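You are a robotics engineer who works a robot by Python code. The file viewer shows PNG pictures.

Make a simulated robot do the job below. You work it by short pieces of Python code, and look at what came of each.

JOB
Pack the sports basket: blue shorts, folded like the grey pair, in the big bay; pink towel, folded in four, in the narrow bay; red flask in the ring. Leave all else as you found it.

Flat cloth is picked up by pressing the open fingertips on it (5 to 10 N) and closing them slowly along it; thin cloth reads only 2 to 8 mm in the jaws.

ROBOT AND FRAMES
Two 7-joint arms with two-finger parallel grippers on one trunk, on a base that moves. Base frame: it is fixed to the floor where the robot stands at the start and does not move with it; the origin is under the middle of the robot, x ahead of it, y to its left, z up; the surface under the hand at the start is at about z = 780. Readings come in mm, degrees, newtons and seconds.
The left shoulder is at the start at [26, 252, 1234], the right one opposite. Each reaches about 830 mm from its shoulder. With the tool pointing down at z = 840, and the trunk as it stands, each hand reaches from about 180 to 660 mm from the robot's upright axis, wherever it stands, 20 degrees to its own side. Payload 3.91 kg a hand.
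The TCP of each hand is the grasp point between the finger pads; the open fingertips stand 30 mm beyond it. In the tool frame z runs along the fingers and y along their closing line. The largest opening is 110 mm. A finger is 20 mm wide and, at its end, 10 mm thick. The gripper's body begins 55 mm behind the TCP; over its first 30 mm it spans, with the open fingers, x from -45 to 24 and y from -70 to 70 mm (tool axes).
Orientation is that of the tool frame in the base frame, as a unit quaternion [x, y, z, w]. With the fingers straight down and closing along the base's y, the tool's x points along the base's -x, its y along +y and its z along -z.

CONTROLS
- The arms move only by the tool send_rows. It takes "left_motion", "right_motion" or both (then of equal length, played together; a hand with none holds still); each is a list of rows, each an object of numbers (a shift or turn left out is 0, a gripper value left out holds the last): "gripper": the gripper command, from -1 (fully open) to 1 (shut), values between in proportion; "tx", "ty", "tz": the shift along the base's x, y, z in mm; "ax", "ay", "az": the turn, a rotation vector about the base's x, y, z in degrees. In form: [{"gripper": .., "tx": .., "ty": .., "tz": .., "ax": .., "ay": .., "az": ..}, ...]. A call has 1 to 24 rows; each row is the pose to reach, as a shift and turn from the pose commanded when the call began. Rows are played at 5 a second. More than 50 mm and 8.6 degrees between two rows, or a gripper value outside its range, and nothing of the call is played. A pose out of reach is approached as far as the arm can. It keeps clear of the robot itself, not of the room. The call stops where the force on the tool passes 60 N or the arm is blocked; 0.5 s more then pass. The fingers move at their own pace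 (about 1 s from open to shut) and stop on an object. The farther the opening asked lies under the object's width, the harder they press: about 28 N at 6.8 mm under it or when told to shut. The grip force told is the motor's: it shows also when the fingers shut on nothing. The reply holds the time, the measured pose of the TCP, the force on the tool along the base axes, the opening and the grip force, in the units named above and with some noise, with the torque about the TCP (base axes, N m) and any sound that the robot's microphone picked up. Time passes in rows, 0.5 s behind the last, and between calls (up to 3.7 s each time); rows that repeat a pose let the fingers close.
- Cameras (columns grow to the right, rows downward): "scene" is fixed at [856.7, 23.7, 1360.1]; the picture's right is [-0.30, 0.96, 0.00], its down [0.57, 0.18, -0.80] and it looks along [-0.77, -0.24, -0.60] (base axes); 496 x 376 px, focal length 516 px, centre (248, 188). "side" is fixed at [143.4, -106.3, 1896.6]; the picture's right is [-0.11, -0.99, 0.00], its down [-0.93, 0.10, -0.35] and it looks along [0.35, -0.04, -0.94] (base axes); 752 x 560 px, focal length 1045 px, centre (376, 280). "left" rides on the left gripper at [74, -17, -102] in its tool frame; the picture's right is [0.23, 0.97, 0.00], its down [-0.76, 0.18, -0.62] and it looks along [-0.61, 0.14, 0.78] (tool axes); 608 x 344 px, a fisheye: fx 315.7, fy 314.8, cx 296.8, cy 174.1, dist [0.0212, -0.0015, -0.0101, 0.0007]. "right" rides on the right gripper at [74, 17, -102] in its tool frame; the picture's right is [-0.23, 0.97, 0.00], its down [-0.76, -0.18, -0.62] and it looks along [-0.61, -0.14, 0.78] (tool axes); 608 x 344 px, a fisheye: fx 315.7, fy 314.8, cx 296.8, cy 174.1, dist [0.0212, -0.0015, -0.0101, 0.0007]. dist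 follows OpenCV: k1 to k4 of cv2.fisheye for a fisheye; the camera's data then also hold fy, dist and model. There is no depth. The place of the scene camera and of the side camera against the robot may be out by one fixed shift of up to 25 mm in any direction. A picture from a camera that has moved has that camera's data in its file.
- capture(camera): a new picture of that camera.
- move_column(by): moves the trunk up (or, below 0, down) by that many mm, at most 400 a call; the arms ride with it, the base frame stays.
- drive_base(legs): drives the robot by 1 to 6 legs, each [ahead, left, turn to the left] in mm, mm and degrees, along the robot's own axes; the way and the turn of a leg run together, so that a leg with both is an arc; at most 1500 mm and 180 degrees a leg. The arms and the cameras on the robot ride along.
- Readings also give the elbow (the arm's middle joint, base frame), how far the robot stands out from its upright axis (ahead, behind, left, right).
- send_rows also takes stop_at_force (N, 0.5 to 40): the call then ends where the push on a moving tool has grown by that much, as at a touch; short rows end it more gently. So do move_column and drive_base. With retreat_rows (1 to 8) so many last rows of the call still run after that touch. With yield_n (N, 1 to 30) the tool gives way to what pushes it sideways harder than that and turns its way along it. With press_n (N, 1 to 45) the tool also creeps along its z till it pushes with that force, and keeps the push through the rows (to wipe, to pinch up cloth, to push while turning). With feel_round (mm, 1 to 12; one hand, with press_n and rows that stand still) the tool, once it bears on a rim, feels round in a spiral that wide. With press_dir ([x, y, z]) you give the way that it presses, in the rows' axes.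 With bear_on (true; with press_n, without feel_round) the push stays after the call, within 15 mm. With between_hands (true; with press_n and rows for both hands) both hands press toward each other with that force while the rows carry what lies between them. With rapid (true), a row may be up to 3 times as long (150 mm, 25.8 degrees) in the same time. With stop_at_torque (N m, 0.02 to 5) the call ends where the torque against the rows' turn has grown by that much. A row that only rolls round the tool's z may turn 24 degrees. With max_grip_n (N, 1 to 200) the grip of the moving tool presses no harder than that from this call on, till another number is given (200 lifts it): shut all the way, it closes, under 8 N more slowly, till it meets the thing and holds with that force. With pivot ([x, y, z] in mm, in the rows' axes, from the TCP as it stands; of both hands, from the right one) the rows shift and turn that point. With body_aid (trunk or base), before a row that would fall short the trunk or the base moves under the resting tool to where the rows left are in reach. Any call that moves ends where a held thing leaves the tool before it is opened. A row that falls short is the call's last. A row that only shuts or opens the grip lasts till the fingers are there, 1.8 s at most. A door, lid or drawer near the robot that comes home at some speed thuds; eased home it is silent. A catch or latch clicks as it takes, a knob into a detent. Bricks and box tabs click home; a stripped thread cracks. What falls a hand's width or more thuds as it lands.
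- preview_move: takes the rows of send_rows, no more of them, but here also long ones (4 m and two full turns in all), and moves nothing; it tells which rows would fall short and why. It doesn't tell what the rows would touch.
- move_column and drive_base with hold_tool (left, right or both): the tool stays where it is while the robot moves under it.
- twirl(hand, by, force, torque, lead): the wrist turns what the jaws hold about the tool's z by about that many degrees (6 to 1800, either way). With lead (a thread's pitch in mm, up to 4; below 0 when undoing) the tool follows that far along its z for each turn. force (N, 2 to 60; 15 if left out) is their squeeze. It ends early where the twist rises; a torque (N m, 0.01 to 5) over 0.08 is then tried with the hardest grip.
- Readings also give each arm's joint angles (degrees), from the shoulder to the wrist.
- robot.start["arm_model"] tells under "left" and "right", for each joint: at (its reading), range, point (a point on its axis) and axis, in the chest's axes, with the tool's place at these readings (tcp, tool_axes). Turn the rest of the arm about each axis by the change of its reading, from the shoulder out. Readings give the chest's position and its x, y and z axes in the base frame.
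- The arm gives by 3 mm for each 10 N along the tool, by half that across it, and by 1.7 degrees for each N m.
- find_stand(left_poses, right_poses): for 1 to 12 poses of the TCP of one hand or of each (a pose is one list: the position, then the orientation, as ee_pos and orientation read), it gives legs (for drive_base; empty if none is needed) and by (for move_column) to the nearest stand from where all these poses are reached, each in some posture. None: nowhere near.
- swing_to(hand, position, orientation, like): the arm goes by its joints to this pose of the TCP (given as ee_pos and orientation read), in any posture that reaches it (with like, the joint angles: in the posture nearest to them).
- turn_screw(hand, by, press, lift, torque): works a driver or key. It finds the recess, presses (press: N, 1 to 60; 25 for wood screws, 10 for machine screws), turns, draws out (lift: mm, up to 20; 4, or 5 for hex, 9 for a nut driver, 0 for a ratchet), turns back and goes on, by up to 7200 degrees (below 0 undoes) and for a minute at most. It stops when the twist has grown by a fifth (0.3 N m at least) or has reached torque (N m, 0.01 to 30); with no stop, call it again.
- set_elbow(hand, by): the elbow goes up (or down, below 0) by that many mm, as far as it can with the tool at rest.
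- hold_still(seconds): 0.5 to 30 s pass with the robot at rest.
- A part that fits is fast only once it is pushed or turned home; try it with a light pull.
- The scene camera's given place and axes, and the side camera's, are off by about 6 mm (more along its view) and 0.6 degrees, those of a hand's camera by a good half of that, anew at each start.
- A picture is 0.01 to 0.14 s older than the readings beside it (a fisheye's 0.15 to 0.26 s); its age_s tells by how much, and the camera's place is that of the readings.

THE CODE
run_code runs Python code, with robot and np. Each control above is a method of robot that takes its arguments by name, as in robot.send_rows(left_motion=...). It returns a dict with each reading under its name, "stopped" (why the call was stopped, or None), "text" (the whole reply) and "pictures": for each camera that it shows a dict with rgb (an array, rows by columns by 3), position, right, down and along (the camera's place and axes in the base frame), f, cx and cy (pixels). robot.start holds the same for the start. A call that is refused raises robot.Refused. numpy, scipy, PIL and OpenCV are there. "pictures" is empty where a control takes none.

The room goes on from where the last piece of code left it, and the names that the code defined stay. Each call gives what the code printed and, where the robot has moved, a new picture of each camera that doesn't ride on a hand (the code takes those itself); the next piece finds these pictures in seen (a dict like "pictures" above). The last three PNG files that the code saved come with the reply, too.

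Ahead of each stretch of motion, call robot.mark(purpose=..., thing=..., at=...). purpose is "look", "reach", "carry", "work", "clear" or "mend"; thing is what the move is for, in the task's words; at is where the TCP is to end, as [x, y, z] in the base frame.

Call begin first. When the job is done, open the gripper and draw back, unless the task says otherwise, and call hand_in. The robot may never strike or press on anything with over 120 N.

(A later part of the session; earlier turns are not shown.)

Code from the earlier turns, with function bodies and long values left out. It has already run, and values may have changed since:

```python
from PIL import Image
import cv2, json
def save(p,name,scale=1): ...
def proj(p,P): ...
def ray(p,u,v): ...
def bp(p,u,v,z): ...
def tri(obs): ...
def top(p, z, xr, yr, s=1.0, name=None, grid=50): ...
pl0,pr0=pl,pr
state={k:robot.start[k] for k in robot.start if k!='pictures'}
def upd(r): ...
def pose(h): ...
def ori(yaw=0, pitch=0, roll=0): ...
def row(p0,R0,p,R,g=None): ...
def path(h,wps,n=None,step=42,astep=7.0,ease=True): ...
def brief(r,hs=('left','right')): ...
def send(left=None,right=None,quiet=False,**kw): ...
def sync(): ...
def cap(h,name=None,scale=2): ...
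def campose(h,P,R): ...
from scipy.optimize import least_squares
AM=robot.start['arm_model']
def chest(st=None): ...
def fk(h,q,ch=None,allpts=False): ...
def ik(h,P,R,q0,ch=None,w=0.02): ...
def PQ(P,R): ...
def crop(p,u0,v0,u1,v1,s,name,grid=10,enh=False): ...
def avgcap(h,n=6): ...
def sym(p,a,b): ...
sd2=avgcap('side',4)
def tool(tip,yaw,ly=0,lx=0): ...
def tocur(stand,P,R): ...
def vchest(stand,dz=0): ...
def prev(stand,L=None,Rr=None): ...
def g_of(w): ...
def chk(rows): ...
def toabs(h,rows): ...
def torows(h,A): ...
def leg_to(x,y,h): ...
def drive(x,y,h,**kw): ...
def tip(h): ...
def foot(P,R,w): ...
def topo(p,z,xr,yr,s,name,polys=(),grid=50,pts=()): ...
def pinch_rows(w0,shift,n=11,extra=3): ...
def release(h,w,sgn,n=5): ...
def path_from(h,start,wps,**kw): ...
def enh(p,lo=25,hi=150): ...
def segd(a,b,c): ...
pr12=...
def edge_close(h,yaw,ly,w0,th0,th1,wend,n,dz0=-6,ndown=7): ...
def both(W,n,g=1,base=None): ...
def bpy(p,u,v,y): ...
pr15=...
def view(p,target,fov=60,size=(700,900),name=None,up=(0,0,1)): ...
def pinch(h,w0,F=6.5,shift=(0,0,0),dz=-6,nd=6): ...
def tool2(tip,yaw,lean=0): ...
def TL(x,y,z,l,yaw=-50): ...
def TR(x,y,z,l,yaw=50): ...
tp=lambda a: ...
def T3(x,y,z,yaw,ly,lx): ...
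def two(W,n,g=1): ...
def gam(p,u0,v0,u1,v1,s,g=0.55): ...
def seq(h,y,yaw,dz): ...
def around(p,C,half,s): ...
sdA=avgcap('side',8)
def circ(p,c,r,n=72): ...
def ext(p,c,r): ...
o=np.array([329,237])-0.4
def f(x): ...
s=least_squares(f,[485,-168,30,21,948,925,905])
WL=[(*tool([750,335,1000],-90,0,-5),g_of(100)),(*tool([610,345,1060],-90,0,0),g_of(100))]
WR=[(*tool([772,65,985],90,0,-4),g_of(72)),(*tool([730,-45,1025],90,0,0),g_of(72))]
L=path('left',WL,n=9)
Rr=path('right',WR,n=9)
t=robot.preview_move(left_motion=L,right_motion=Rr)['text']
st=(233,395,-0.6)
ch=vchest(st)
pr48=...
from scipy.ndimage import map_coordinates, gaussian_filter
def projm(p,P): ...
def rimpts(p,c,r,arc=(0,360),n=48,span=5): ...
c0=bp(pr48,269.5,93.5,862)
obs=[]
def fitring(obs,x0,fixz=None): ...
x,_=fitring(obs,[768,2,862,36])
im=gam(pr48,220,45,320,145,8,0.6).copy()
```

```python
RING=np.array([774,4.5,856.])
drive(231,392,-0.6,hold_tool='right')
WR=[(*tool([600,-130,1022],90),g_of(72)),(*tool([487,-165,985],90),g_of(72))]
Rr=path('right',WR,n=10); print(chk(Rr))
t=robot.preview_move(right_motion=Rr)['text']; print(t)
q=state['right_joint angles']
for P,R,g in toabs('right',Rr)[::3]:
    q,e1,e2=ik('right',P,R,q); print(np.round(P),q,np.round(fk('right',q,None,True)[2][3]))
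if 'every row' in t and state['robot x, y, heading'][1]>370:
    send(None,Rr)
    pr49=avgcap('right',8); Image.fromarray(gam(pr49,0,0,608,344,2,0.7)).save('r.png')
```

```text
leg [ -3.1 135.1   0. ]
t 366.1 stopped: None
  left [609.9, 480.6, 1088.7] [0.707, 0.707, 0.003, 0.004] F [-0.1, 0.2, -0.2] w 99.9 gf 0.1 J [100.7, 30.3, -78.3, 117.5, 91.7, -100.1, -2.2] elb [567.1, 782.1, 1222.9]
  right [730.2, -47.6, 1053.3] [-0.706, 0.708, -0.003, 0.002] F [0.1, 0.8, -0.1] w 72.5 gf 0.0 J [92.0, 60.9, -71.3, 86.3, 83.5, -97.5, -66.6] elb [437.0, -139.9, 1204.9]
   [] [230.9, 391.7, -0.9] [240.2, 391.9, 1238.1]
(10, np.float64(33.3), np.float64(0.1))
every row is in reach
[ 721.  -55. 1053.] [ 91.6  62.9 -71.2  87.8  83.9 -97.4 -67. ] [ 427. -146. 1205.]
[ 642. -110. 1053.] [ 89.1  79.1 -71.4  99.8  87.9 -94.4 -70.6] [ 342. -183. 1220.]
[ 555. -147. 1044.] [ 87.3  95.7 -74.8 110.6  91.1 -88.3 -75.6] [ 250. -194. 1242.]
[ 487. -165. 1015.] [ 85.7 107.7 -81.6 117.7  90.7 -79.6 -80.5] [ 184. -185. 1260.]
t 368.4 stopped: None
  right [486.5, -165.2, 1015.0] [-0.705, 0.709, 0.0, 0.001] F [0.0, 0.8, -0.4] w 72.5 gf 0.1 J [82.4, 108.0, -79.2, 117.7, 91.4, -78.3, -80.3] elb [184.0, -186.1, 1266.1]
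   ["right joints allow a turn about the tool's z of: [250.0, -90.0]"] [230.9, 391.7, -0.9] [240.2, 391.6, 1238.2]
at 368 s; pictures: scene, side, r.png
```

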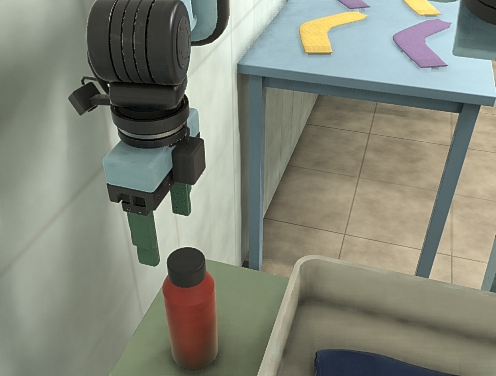

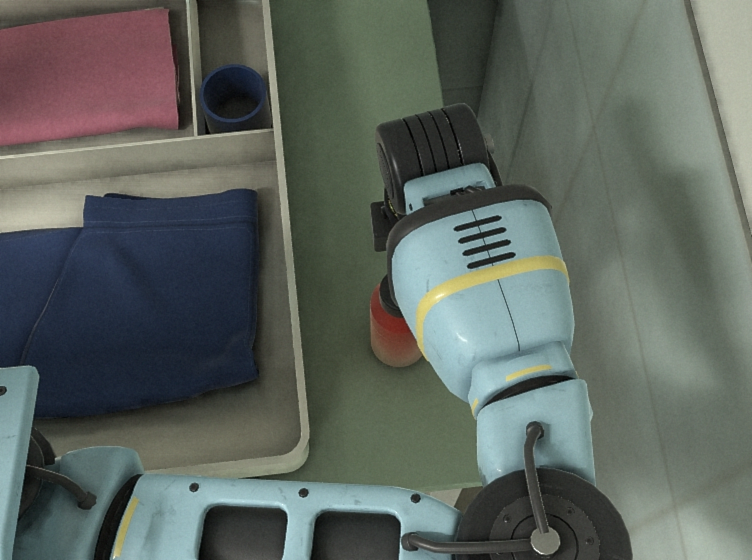

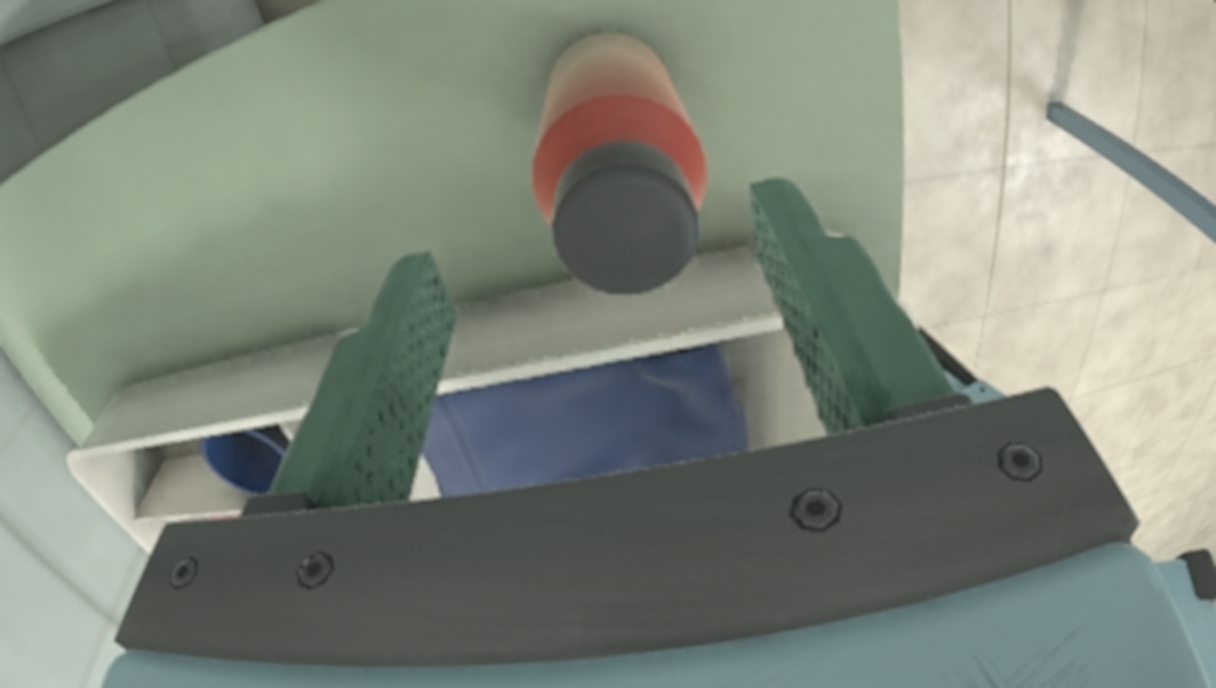

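```python
p=pr49
def f(x):
    cx,cy,zt=x[:3]; R,rc=31.3,21.7; e=[]
    a=ext(p,(cx,cy,zt-0.8),rc); e+=[a[0]-(552/2-.25),a[1]-(698/2-.25),a[3]-(293/2-.25)]
    a=ext(p,(cx,cy,zt-21.2),rc); e+=[a[2]-(141/2-.25)]
    a=ext(p,(cx,cy,zt-40.2),R); e+=[a[0]-(533/2-.25),a[1]-(706/2-.25),a[2]-(96/2-.25)]
    a=ext(p,(cx,cy,zt-162.5),R); e+=[a[2]-(33/2-.25)]
    return e
s=least_squares(f,[485,-160,947]); print(np.round(s.x,1),np.round(s.fun,1)); FX=s.x
im=gam(p,190,0,410,170,5,0.6).copy()
def dot(P,col=(255,0,0),o=(190,0),s=5,r=2):
    u,v=(np.array(proj(p,P)).ravel()[:2]-o+0.5)*s-0.5; cv2.circle(im,(int(u),int(v)),r,col,-1)
for z,r in((0,21.7),(-21.2,21.7),(-40.2,31.3),(-162.5,31.3)):
    for a in np.linspace(0,2*np.pi,60): dot([FX[0]+r*np.cos(a),FX[1]+r*np.sin(a),FX[2]+z],(255,255,0),r=1)
P,R=pose('right'); w=state['right_grip_width']
for sx in(-10,10):
    for sy in(-1,1):
        for d in(0,10): dot(P+R.apply([sx,sy*(w/2+d),30]),r=3)
Image.fromarray(im).save('a.png')
```

```text
[ 480.6 -150.1  949.3] [ 0.3 -0.7 -0.3  0.3 -0.6  1.   0.   0. ]
at 368 s; pictures: a.png
```

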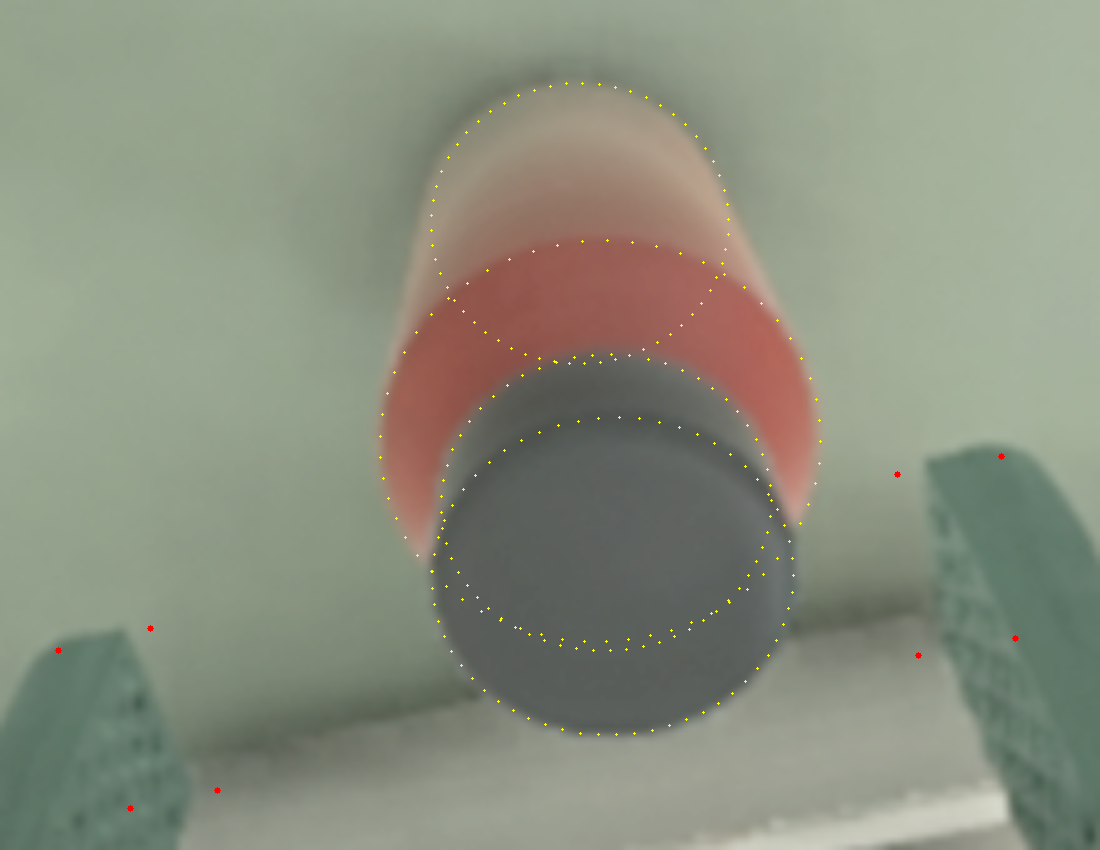

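```python
robot.mark(purpose='reach',thing='red flask',at=[480.6,-149.6,960.5])
A=toabs('right',path('right',[(*tool([481.5,-151.5,960],90),g_of(66)),(*tool([480.6,-149.6,930.5],90),g_of(58))],n=6))
Pg,Rg=tool([480.6,-149.6,930.5],90)
A+=[(Pg,Rg,g_of(54)),(Pg,Rg,g_of(46)),(Pg,Rg,g_of(38)),(Pg,Rg,1),(Pg,Rg,1)]
Rr=torows('right',A); print(chk(Rr))
t=robot.preview_move(right_motion=Rr)['text']; print(t)
if 'every row' in t:
    send(None,Rr)
    pr50=avgcap('right',6); Image.fromarray(gam(pr50,0,0,608,344,2,0.7)).save('r.png')
```

```text
(11, np.float64(12.6), np.float64(0.0))
every row is in reach
t 371.1 stopped: None
  right [480.3, -150.0, 960.3] [0.708, -0.706, -0.001, 0.0] F [0.4, 0.8, 0.1] w 42.9 gf 28.0 J [77.9, 106.0, -85.4, 119.3, 86.2, -68.9, -76.7] elb [196.2, -187.9, 1263.1]
   ["right joints allow a turn about the tool's z of: [240.0, -90.0]"] [230.9, 391.7, -0.9] [240.2, 391.6, 1238.2]
at 371 s; pictures: scene, side, r.png
```

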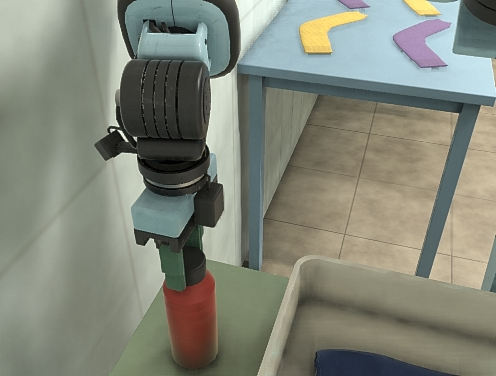

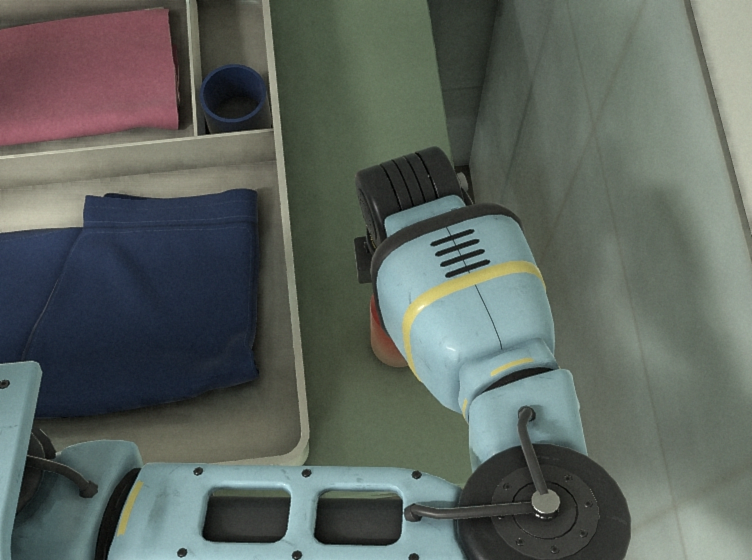

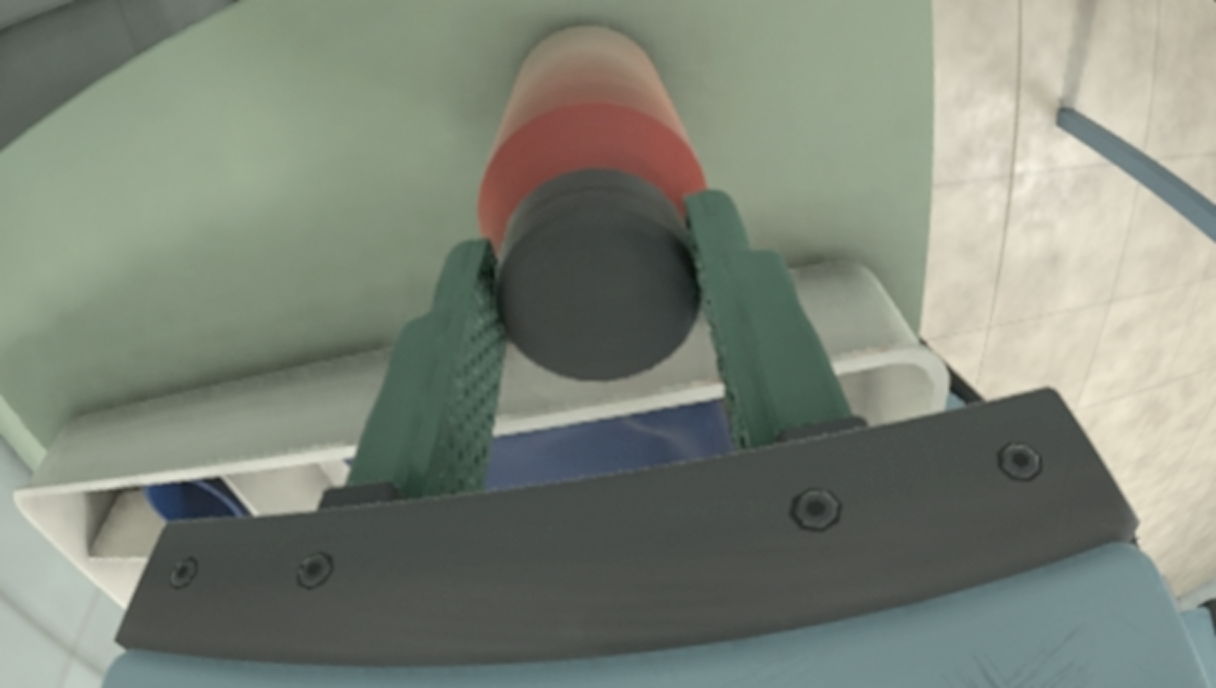

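```python
robot.mark(purpose='carry',thing='red flask',at=[774,4.5,964])
WR=[(*tool([481,-149.6,975],90),1),(*tool([505,-141,1038],90),1),(*tool([640,-72,1056],90),1),(*tool([762,-2,1046],90),1),(*tool([774,4.5,1018],90),1)]
Rr=path('right',WR,n=18); print(chk(Rr))
t=robot.preview_move(right_motion=Rr)['text']; print(t)
if 'every row' in t:
    send(None,Rr)
    pr51=avgcap('right',10); Image.fromarray(gam(pr51,0,0,608,344,2,0.7)).save('r.png')
    Image.fromarray(gam(pr51,220,0,380,120,7,0.6)).save('r2.png')
    print(tip('right'))
```

```text
(18, np.float64(31.1), np.float64(0.0))
every row is in reach
t 375.1 stopped: None
  right [774.2, 4.5, 1047.4] [-0.706, 0.708, 0.001, 0.001] F [-0.1, 0.8, -2.4] w 42.9 gf 27.7 J [90.4, 49.4, -67.6, 78.0, 79.0, -99.9, -64.6] elb [487.1, -98.0, 1190.1]
   ["right joints allow a turn about the tool's z of: [240.0, -100.0]"] [230.9, 391.7, -0.9] [240.1, 391.5, 1238.6]
[ 774.20012004    4.58486529 1017.40012004]
at 375 s; pictures: scene, side, r.png, r2.png
```

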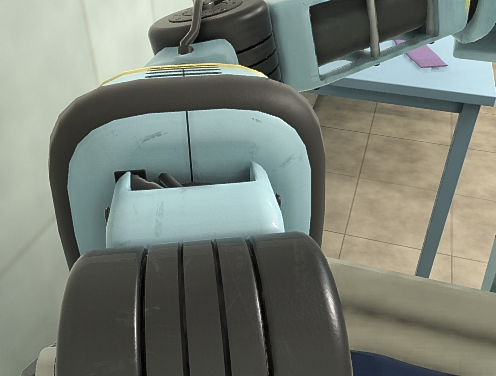

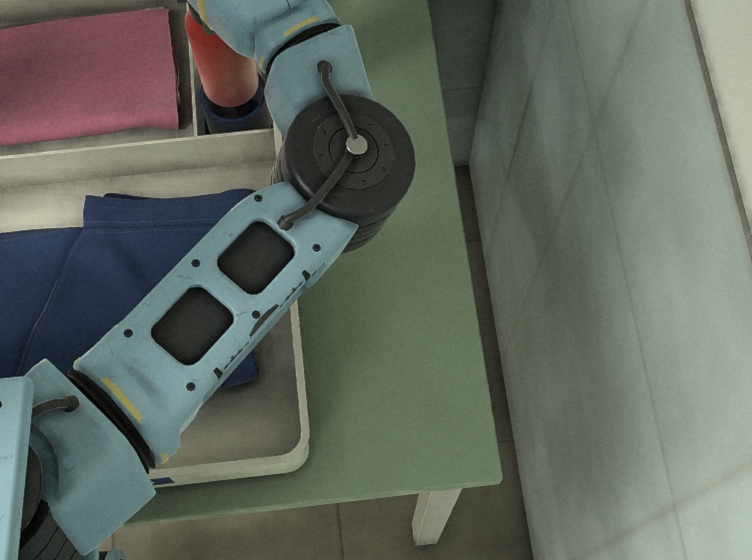

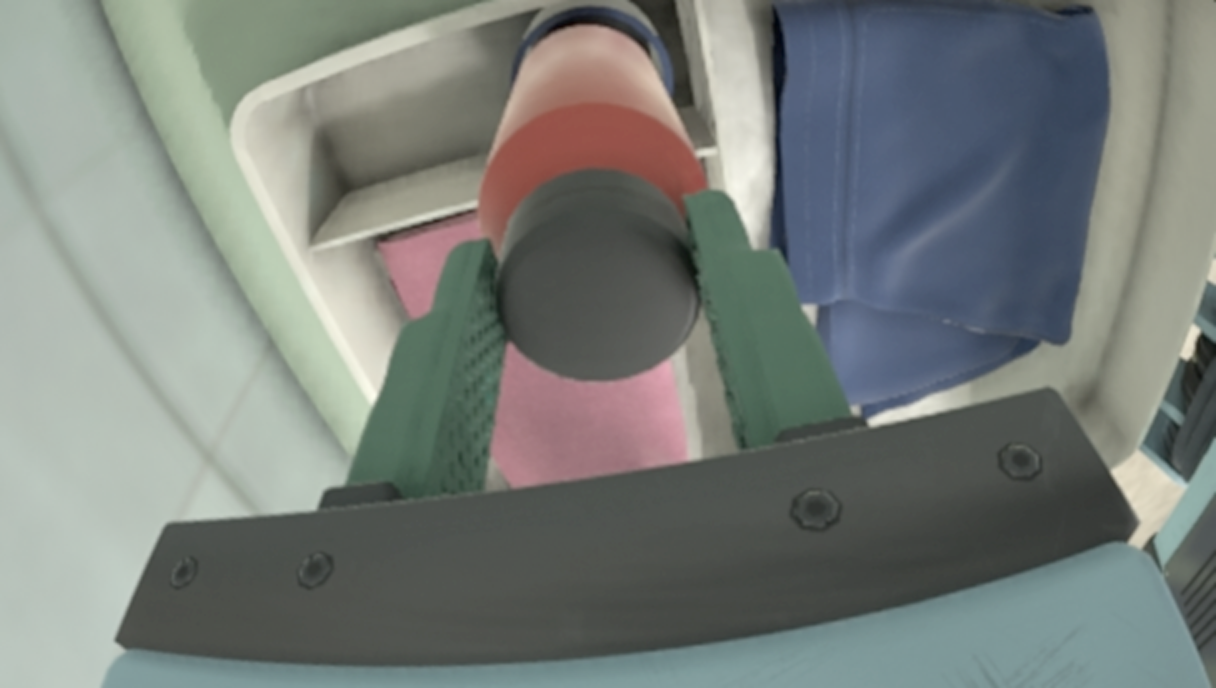

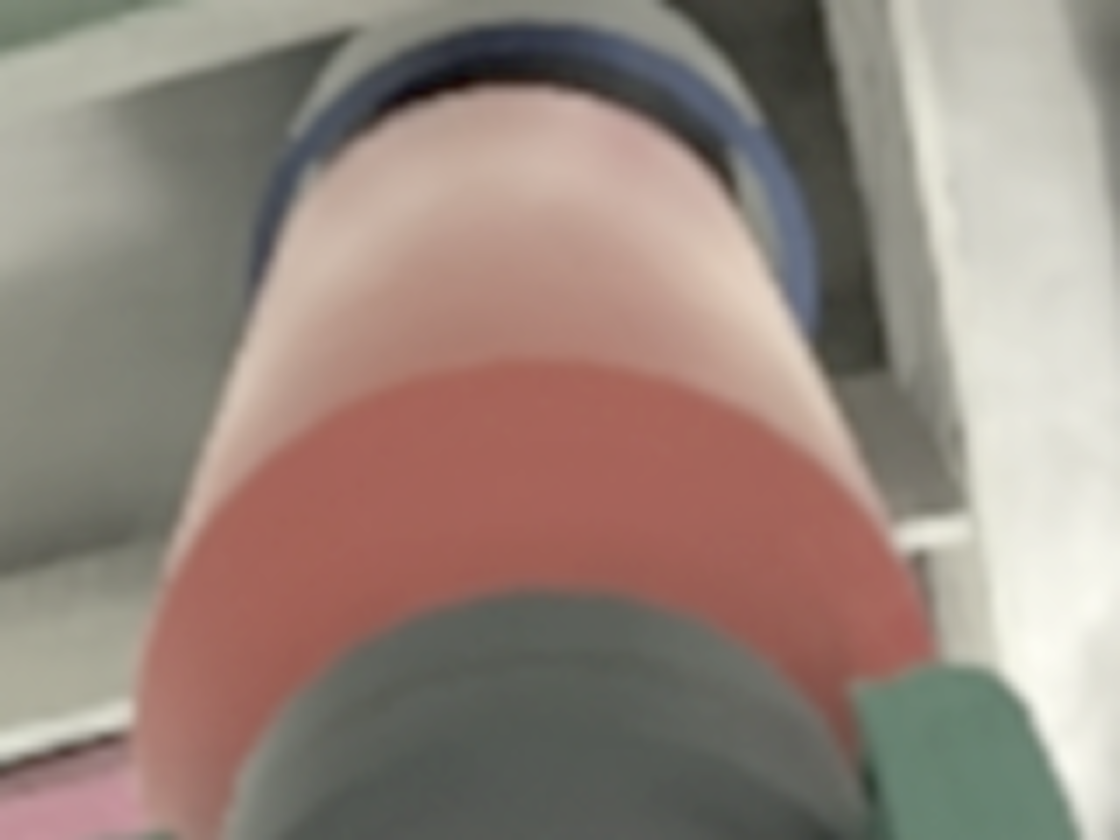

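```python
p=pr51; zb=tip('right')[2]-143.5
q=rimpts(p,RING,36,arc=(185,345),n=32,span=4)
print('ring',len(q),fitring([(p,q)],[774,4,856,36],856))
def fr(x): return [np.linalg.norm(bp(p,u,v,856)[:2]-x)-36 for u,v in q]
rc=least_squares(fr,[774,4],loss='soft_l1',f_scale=0.4).x; print('ring r=36',rc)
im0=np.asarray(p['rgb'],float); Rd=gaussian_filter(im0[...,0]-0.5*im0[...,2],0.4)
pts=[]
for a in np.radians(np.linspace(215,318,24)):
    rr=np.linspace(26,36,51); Q=projm(p,np.stack([774+rr*np.cos(a),4.5+rr*np.sin(a),np.full(51,zb)],1))
    v=map_coordinates(Rd,[Q[:,1],Q[:,0]],order=3); pts.append(Q[int(np.argmin(np.gradient(v)))])
def ff(x): return [np.linalg.norm(bp(p,u,v,zb)[:2]-x)-31.3 for u,v in pts]
s=least_squares(ff,[774,4],loss='soft_l1',f_scale=0.4); fc=s.x; print('foot',fc,np.std(s.fun),zb)
im=gam(p,240,0,350,70,10,0.6).copy()
for c,r,col in(((*rc,856),34,(255,0,0)),((*rc,856),38,(255,0,0)),((*fc,zb),31.3,(0,255,0))):
    for u,v in (circ(p,c,r)-[240,0]+0.5)*10-0.5: cv2.circle(im,(int(u),int(v)),2,col,-1)
Image.fromarray(im).save('a.png')
sd=avgcap('side',6); im=gam(sd,180,30,290,140,8,0.6).copy()
c=bp(sd,232.9,93.1,856)
for cc,r,col in((c,34,(255,0,0)),(c,38.5,(255,0,0)),(c+[0,0,zb-856],31.3,(0,255,0))):
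    for u,v in (circ(sd,cc,r)-[180,30]+0.5)*8-0.5: cv2.circle(im,(int(u),int(v)),2,col,-1)
Image.fromarray(im).save('b.png')
```

```text
ring 32 (array([775.7,   6.2, 856. ,  36.6]), 1.18)
ring r=36 [775.49423238   5.55951991]
foot [776.85610693   4.35795517] 0.27869377321564204 873.9001200357708
at 375 s; pictures: a.png, b.png
```

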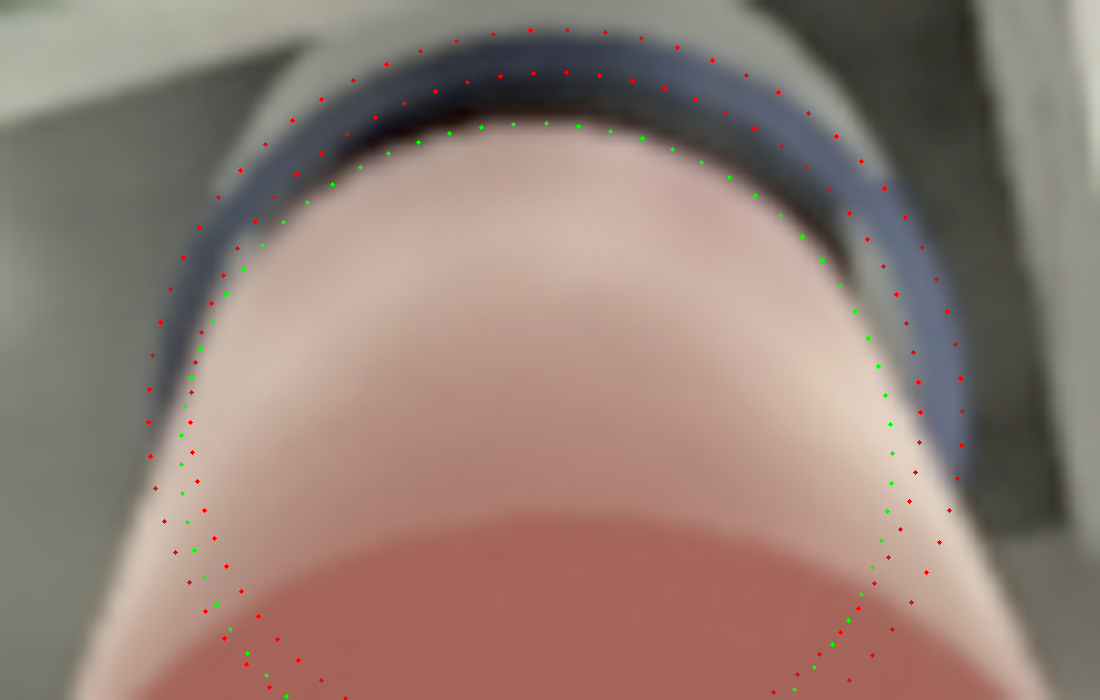

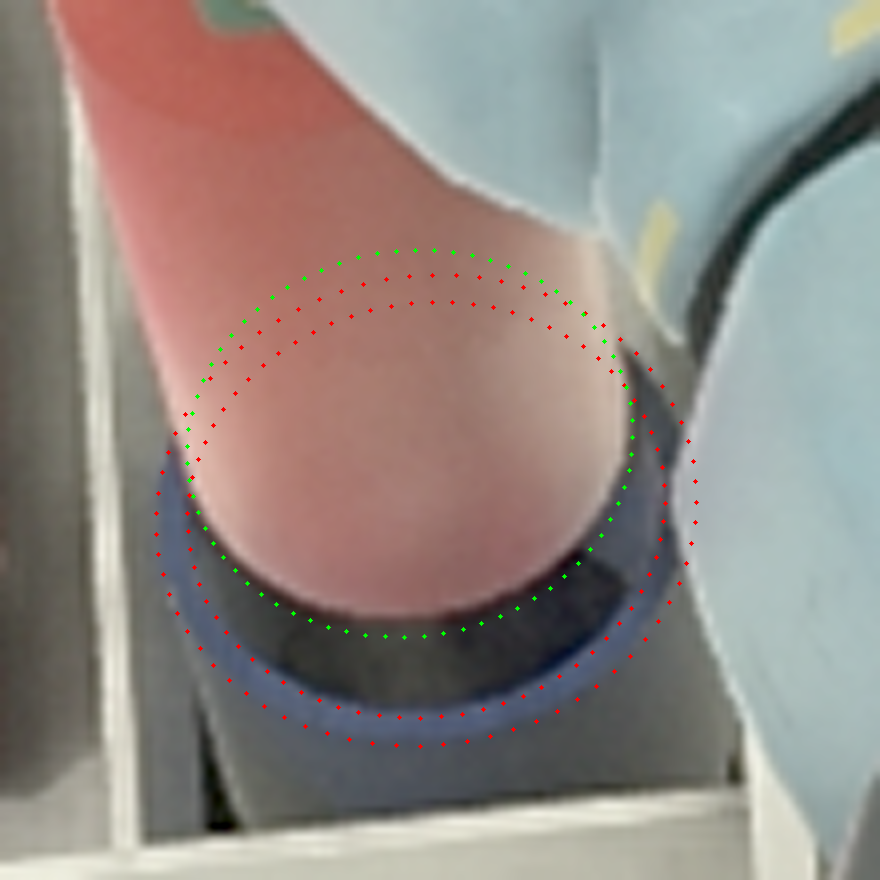

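```python
xy=[772.4,5.2]
A=[(*tool([*xy,z],90),1) for z in (1010,1000,988,975,962,950,942,937,934,931,928)]
Rr=torows('right',A); print(chk(Rr))
r=send(None,Rr,stop_at_force=5)
print(tip('right'), [l for l in r['text'].split('\n') if 'sound' in l or 'stop' in l])
pr52=avgcap('right',6); Image.fromarray(gam(pr52,0,0,608,344,2,0.7)).save('r.png')
```

```text
(11, np.float64(13.0), np.float64(0.0))
t 379.4 stopped: stopped in row 11 (right hand): the force on the tool changed by as much as was asked; the commanded pose now lies on the row's line, as far along as the tool got
  right [772.6, 4.8, 966.6] [-0.706, 0.708, 0.001, 0.001] F [-0.3, 0.7, -2.2] w 42.9 gf 28.5 J [83.6, 49.2, -70.4, 76.9, 76.5, -90.7, -65.2] elb [481.0, -96.8, 1159.0]
   ["right joints allow a turn about the tool's z of: [240.0, -100.0]", "stopped in row 11 (right hand): the force on the tool changed by as much as was asked; the commanded pose now lies on the row's line, as far along as the tool got"] [230.9, 391.7, -0.9] [240.4, 391.5, 1237.8]
[772.60012004   4.88486529 936.60012004] ["stopped in row 11 (right hand): the force on the tool changed by as much as was asked; the commanded pose now lies on the row's line, as far along as the tool got"]
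at 379 s; pictures: scene, side, r.png
```

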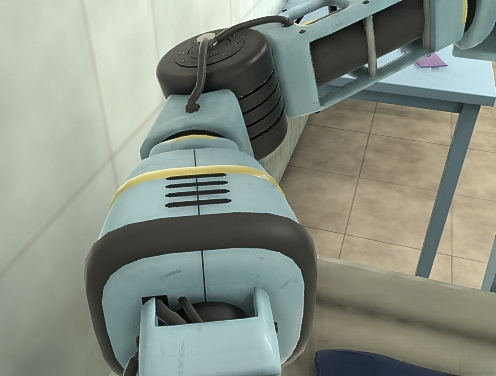

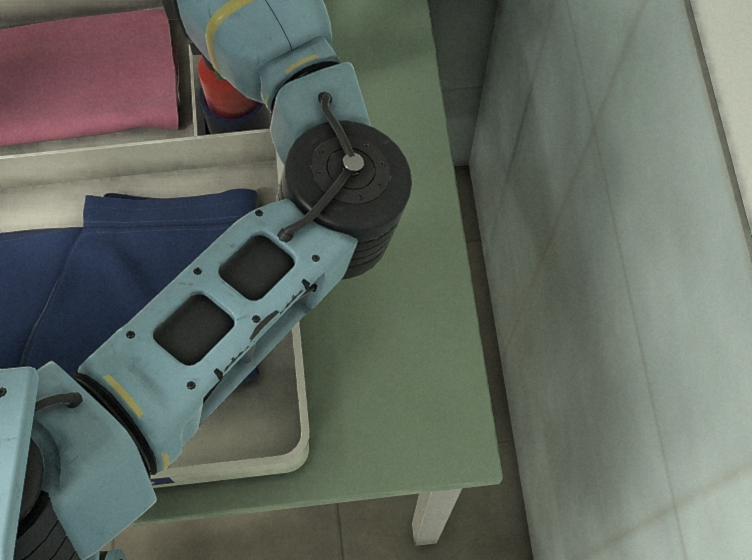

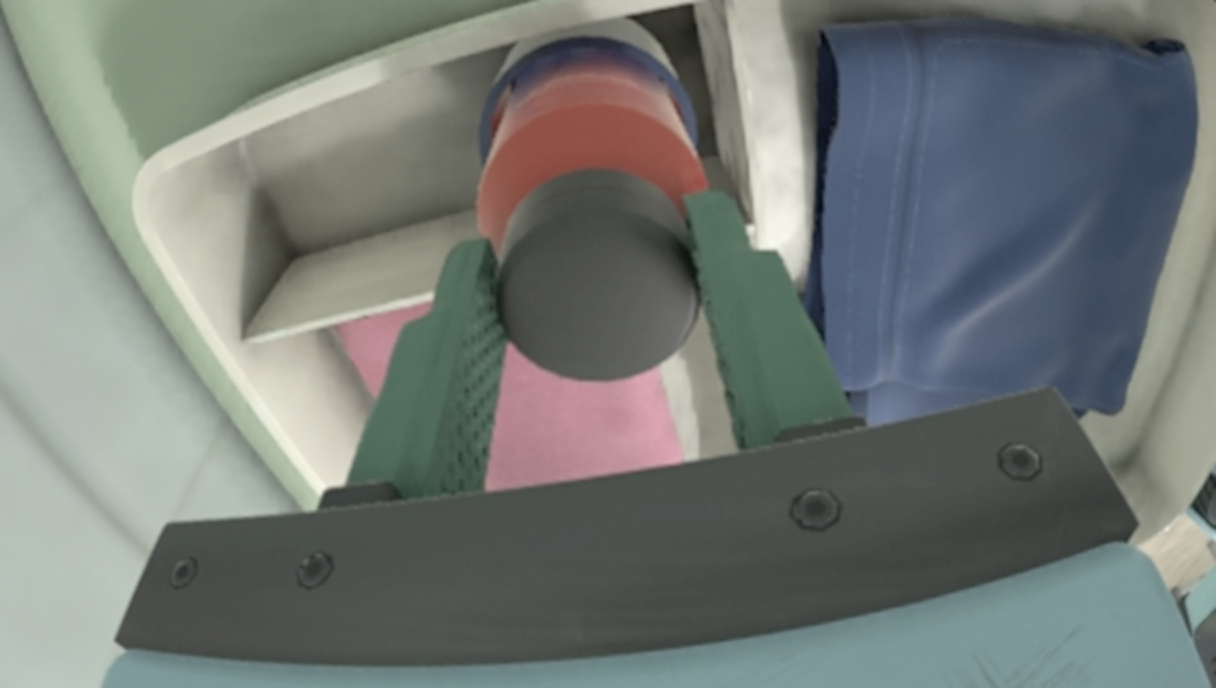

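```python
robot.mark(purpose='clear',thing='red flask',at=[610,40,1090])
sync(); xy=[772.5,4.9]
A=[(*tool([*xy,935.2],90),1),(*tool([*xy,935],90),g_of(46)),(*tool([*xy,935],90),g_of(56)),(*tool([*xy,935.5],90),g_of(66)),(*tool([*xy,938],90),g_of(76))]
A+=path_from('right',A[-1],[(*tool([772.5,4.9,985],90),g_of(90)),(*tool([745,2,1030],90),g_of(100)),(*tool([620,-10,1060],90),g_of(100))],n=10)
Rr=torows('right',A); print(chk(Rr))
t=robot.preview_move(right_motion=Rr)['text']; print(t)
if 'every row' in t:
    r=send(None,Rr); print([l for l in r['text'].split('\n') if 'sound' in l.lower() or 'heard' in l.lower()])
    pr53=avgcap('right',8); pl53=avgcap('left',8)
    Image.fromarray(gam(pr53,0,0,608,344,2,0.7)).save('r.png'); Image.fromarray(gam(pl53,0,0,608,344,2,0.7)).save('l.png')
```

```text
(15, np.float64(29.6), np.float64(0.2))
every row is in reach
t 382.9 stopped: None
  right [618.8, -9.1, 1089.7] [0.71, -0.705, 0.003, 0.002] F [0.1, 0.5, 0.0] w 100.3 gf 0.1 J [87.6, 74.2, -62.4, 115.4, 90.7, -102.6, -51.0] elb [368.0, -175.1, 1213.0]
   ["right joints allow a turn about the tool's z of: [220.0, -120.0]"] [230.9, 391.7, -0.9] [240.8, 391.4, 1237.3]
[]
at 383 s; pictures: scene, side, r.png, l.png
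```

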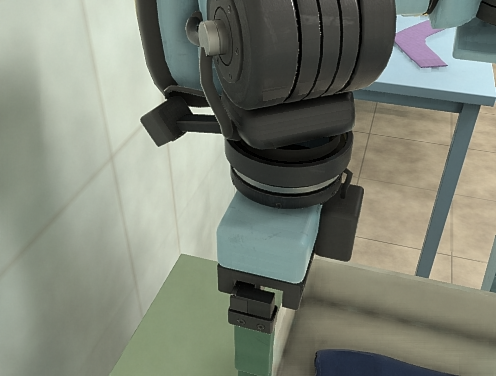

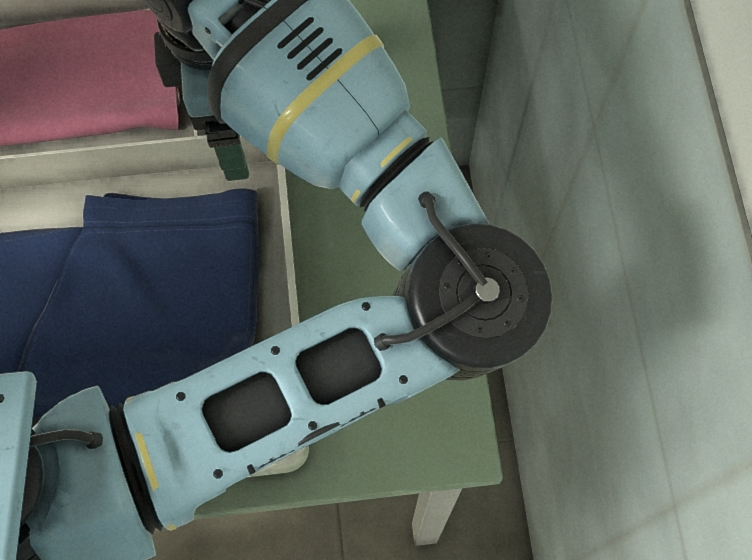

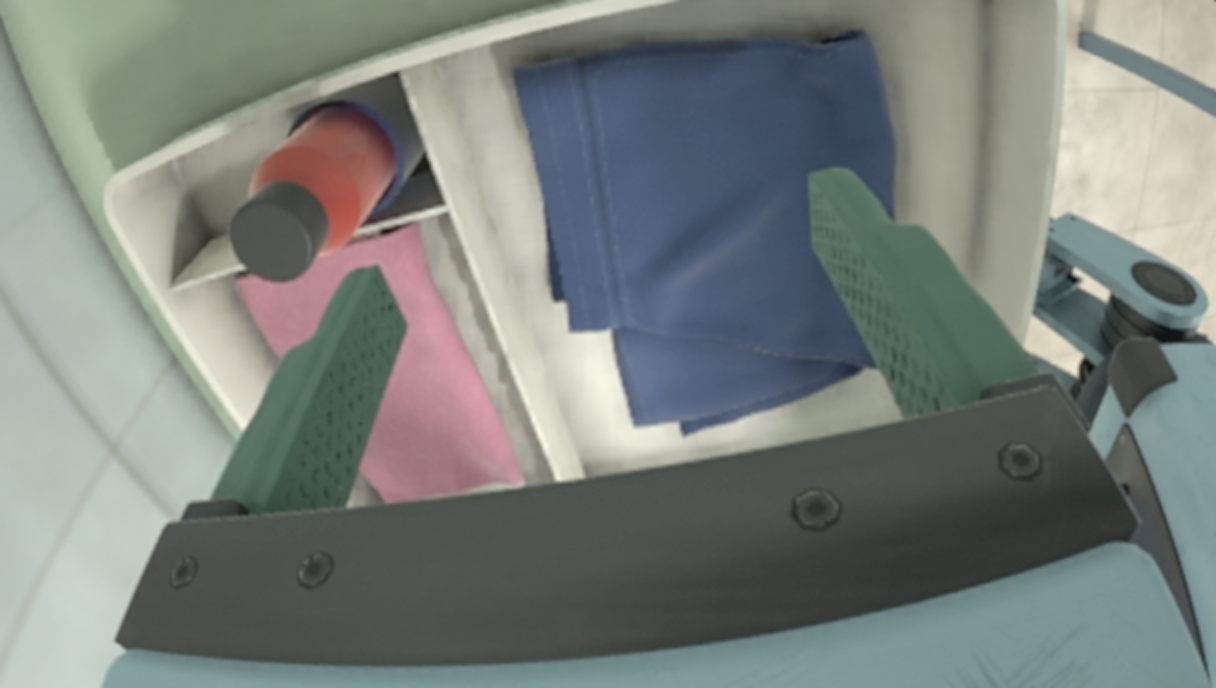

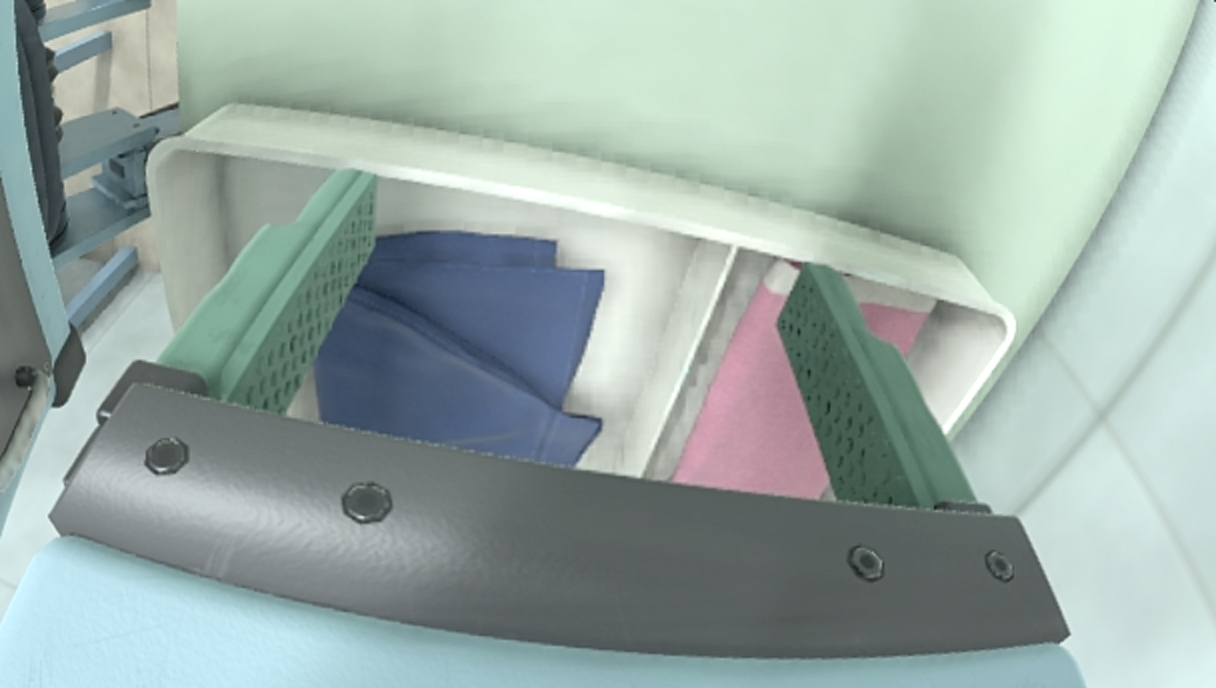

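```python
im=gam(pr53,100,30,240,160,6,0.65).copy()
for z,r in((954.5,21.7),(914,31.3),(856,38)):
    for u,v in (circ(pr53,(774.5,5,z),r)-[100,30]+0.5)*6-0.5: cv2.circle(im,(int(u),int(v)),2,(0,255,0),-1)
Image.fromarray(im).save('a.png')
s0=np.asarray(robot.start['pictures']['scene']['rgb']); s1=np.asarray(avgcap('scene',3)['rgb'])
d0=np.asarray(robot.start['pictures']['side']['rgb']); d1=np.asarray(sd['rgb'])
Image.fromarray(np.hstack([cv2.resize(d0[0:140,170:300],None,fx=4,fy=4),cv2.resize(d1[0:140,170:300],None,fx=4,fy=4)])).save('b.png')
print(tip('left'),tip('right'),state['left_grip_width'],state['right_grip_width'])
```

```text
[ 610.29702228  480.35756825 1058.80150042] [ 618.84315089   -9.3118589  1059.70077911] 99.9 100.3
at 383 s; pictures: a.png, b.png
```

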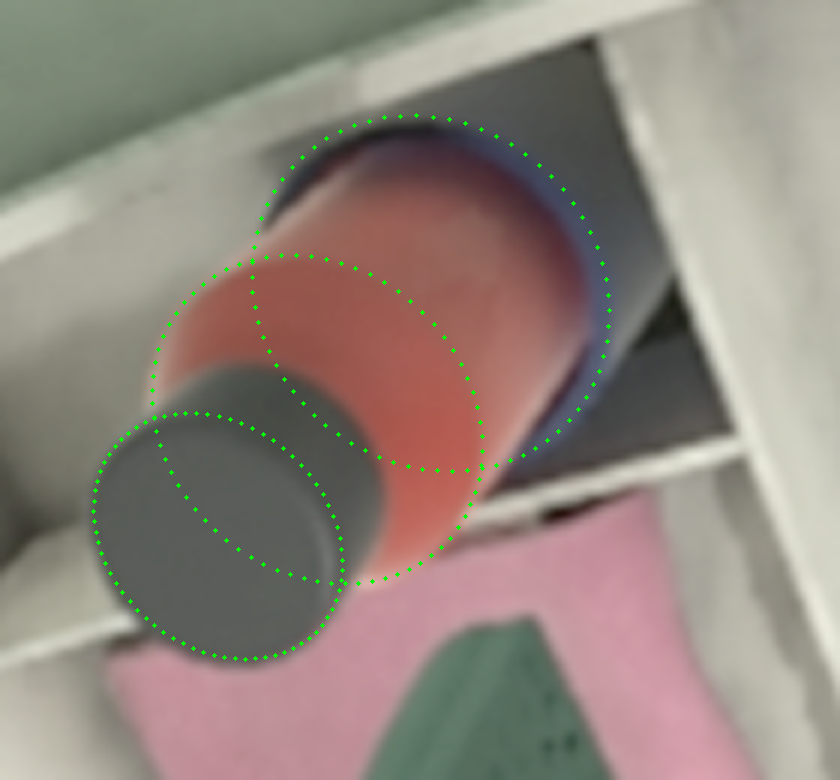

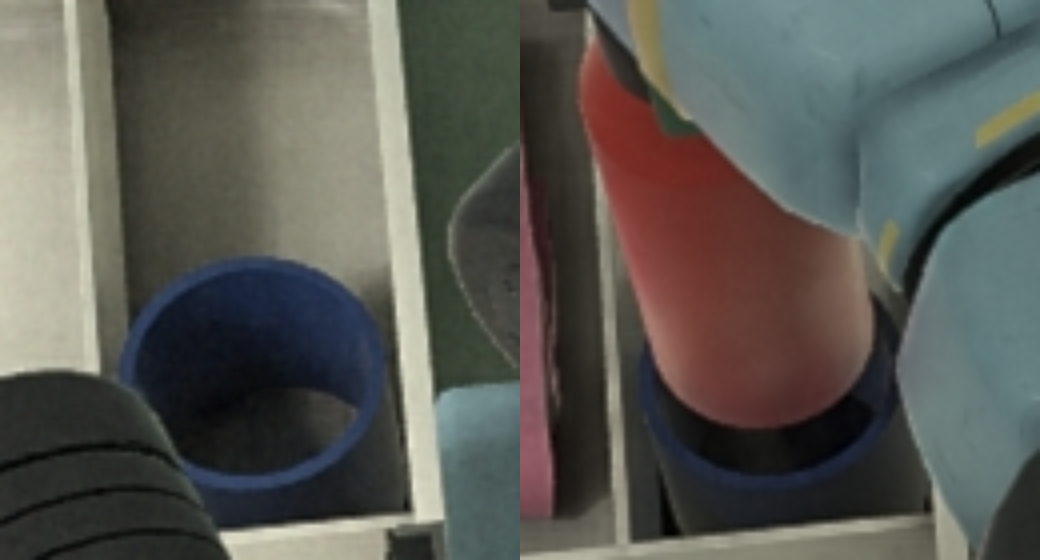

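Request:
hand_in()

```text
Handed in.
```

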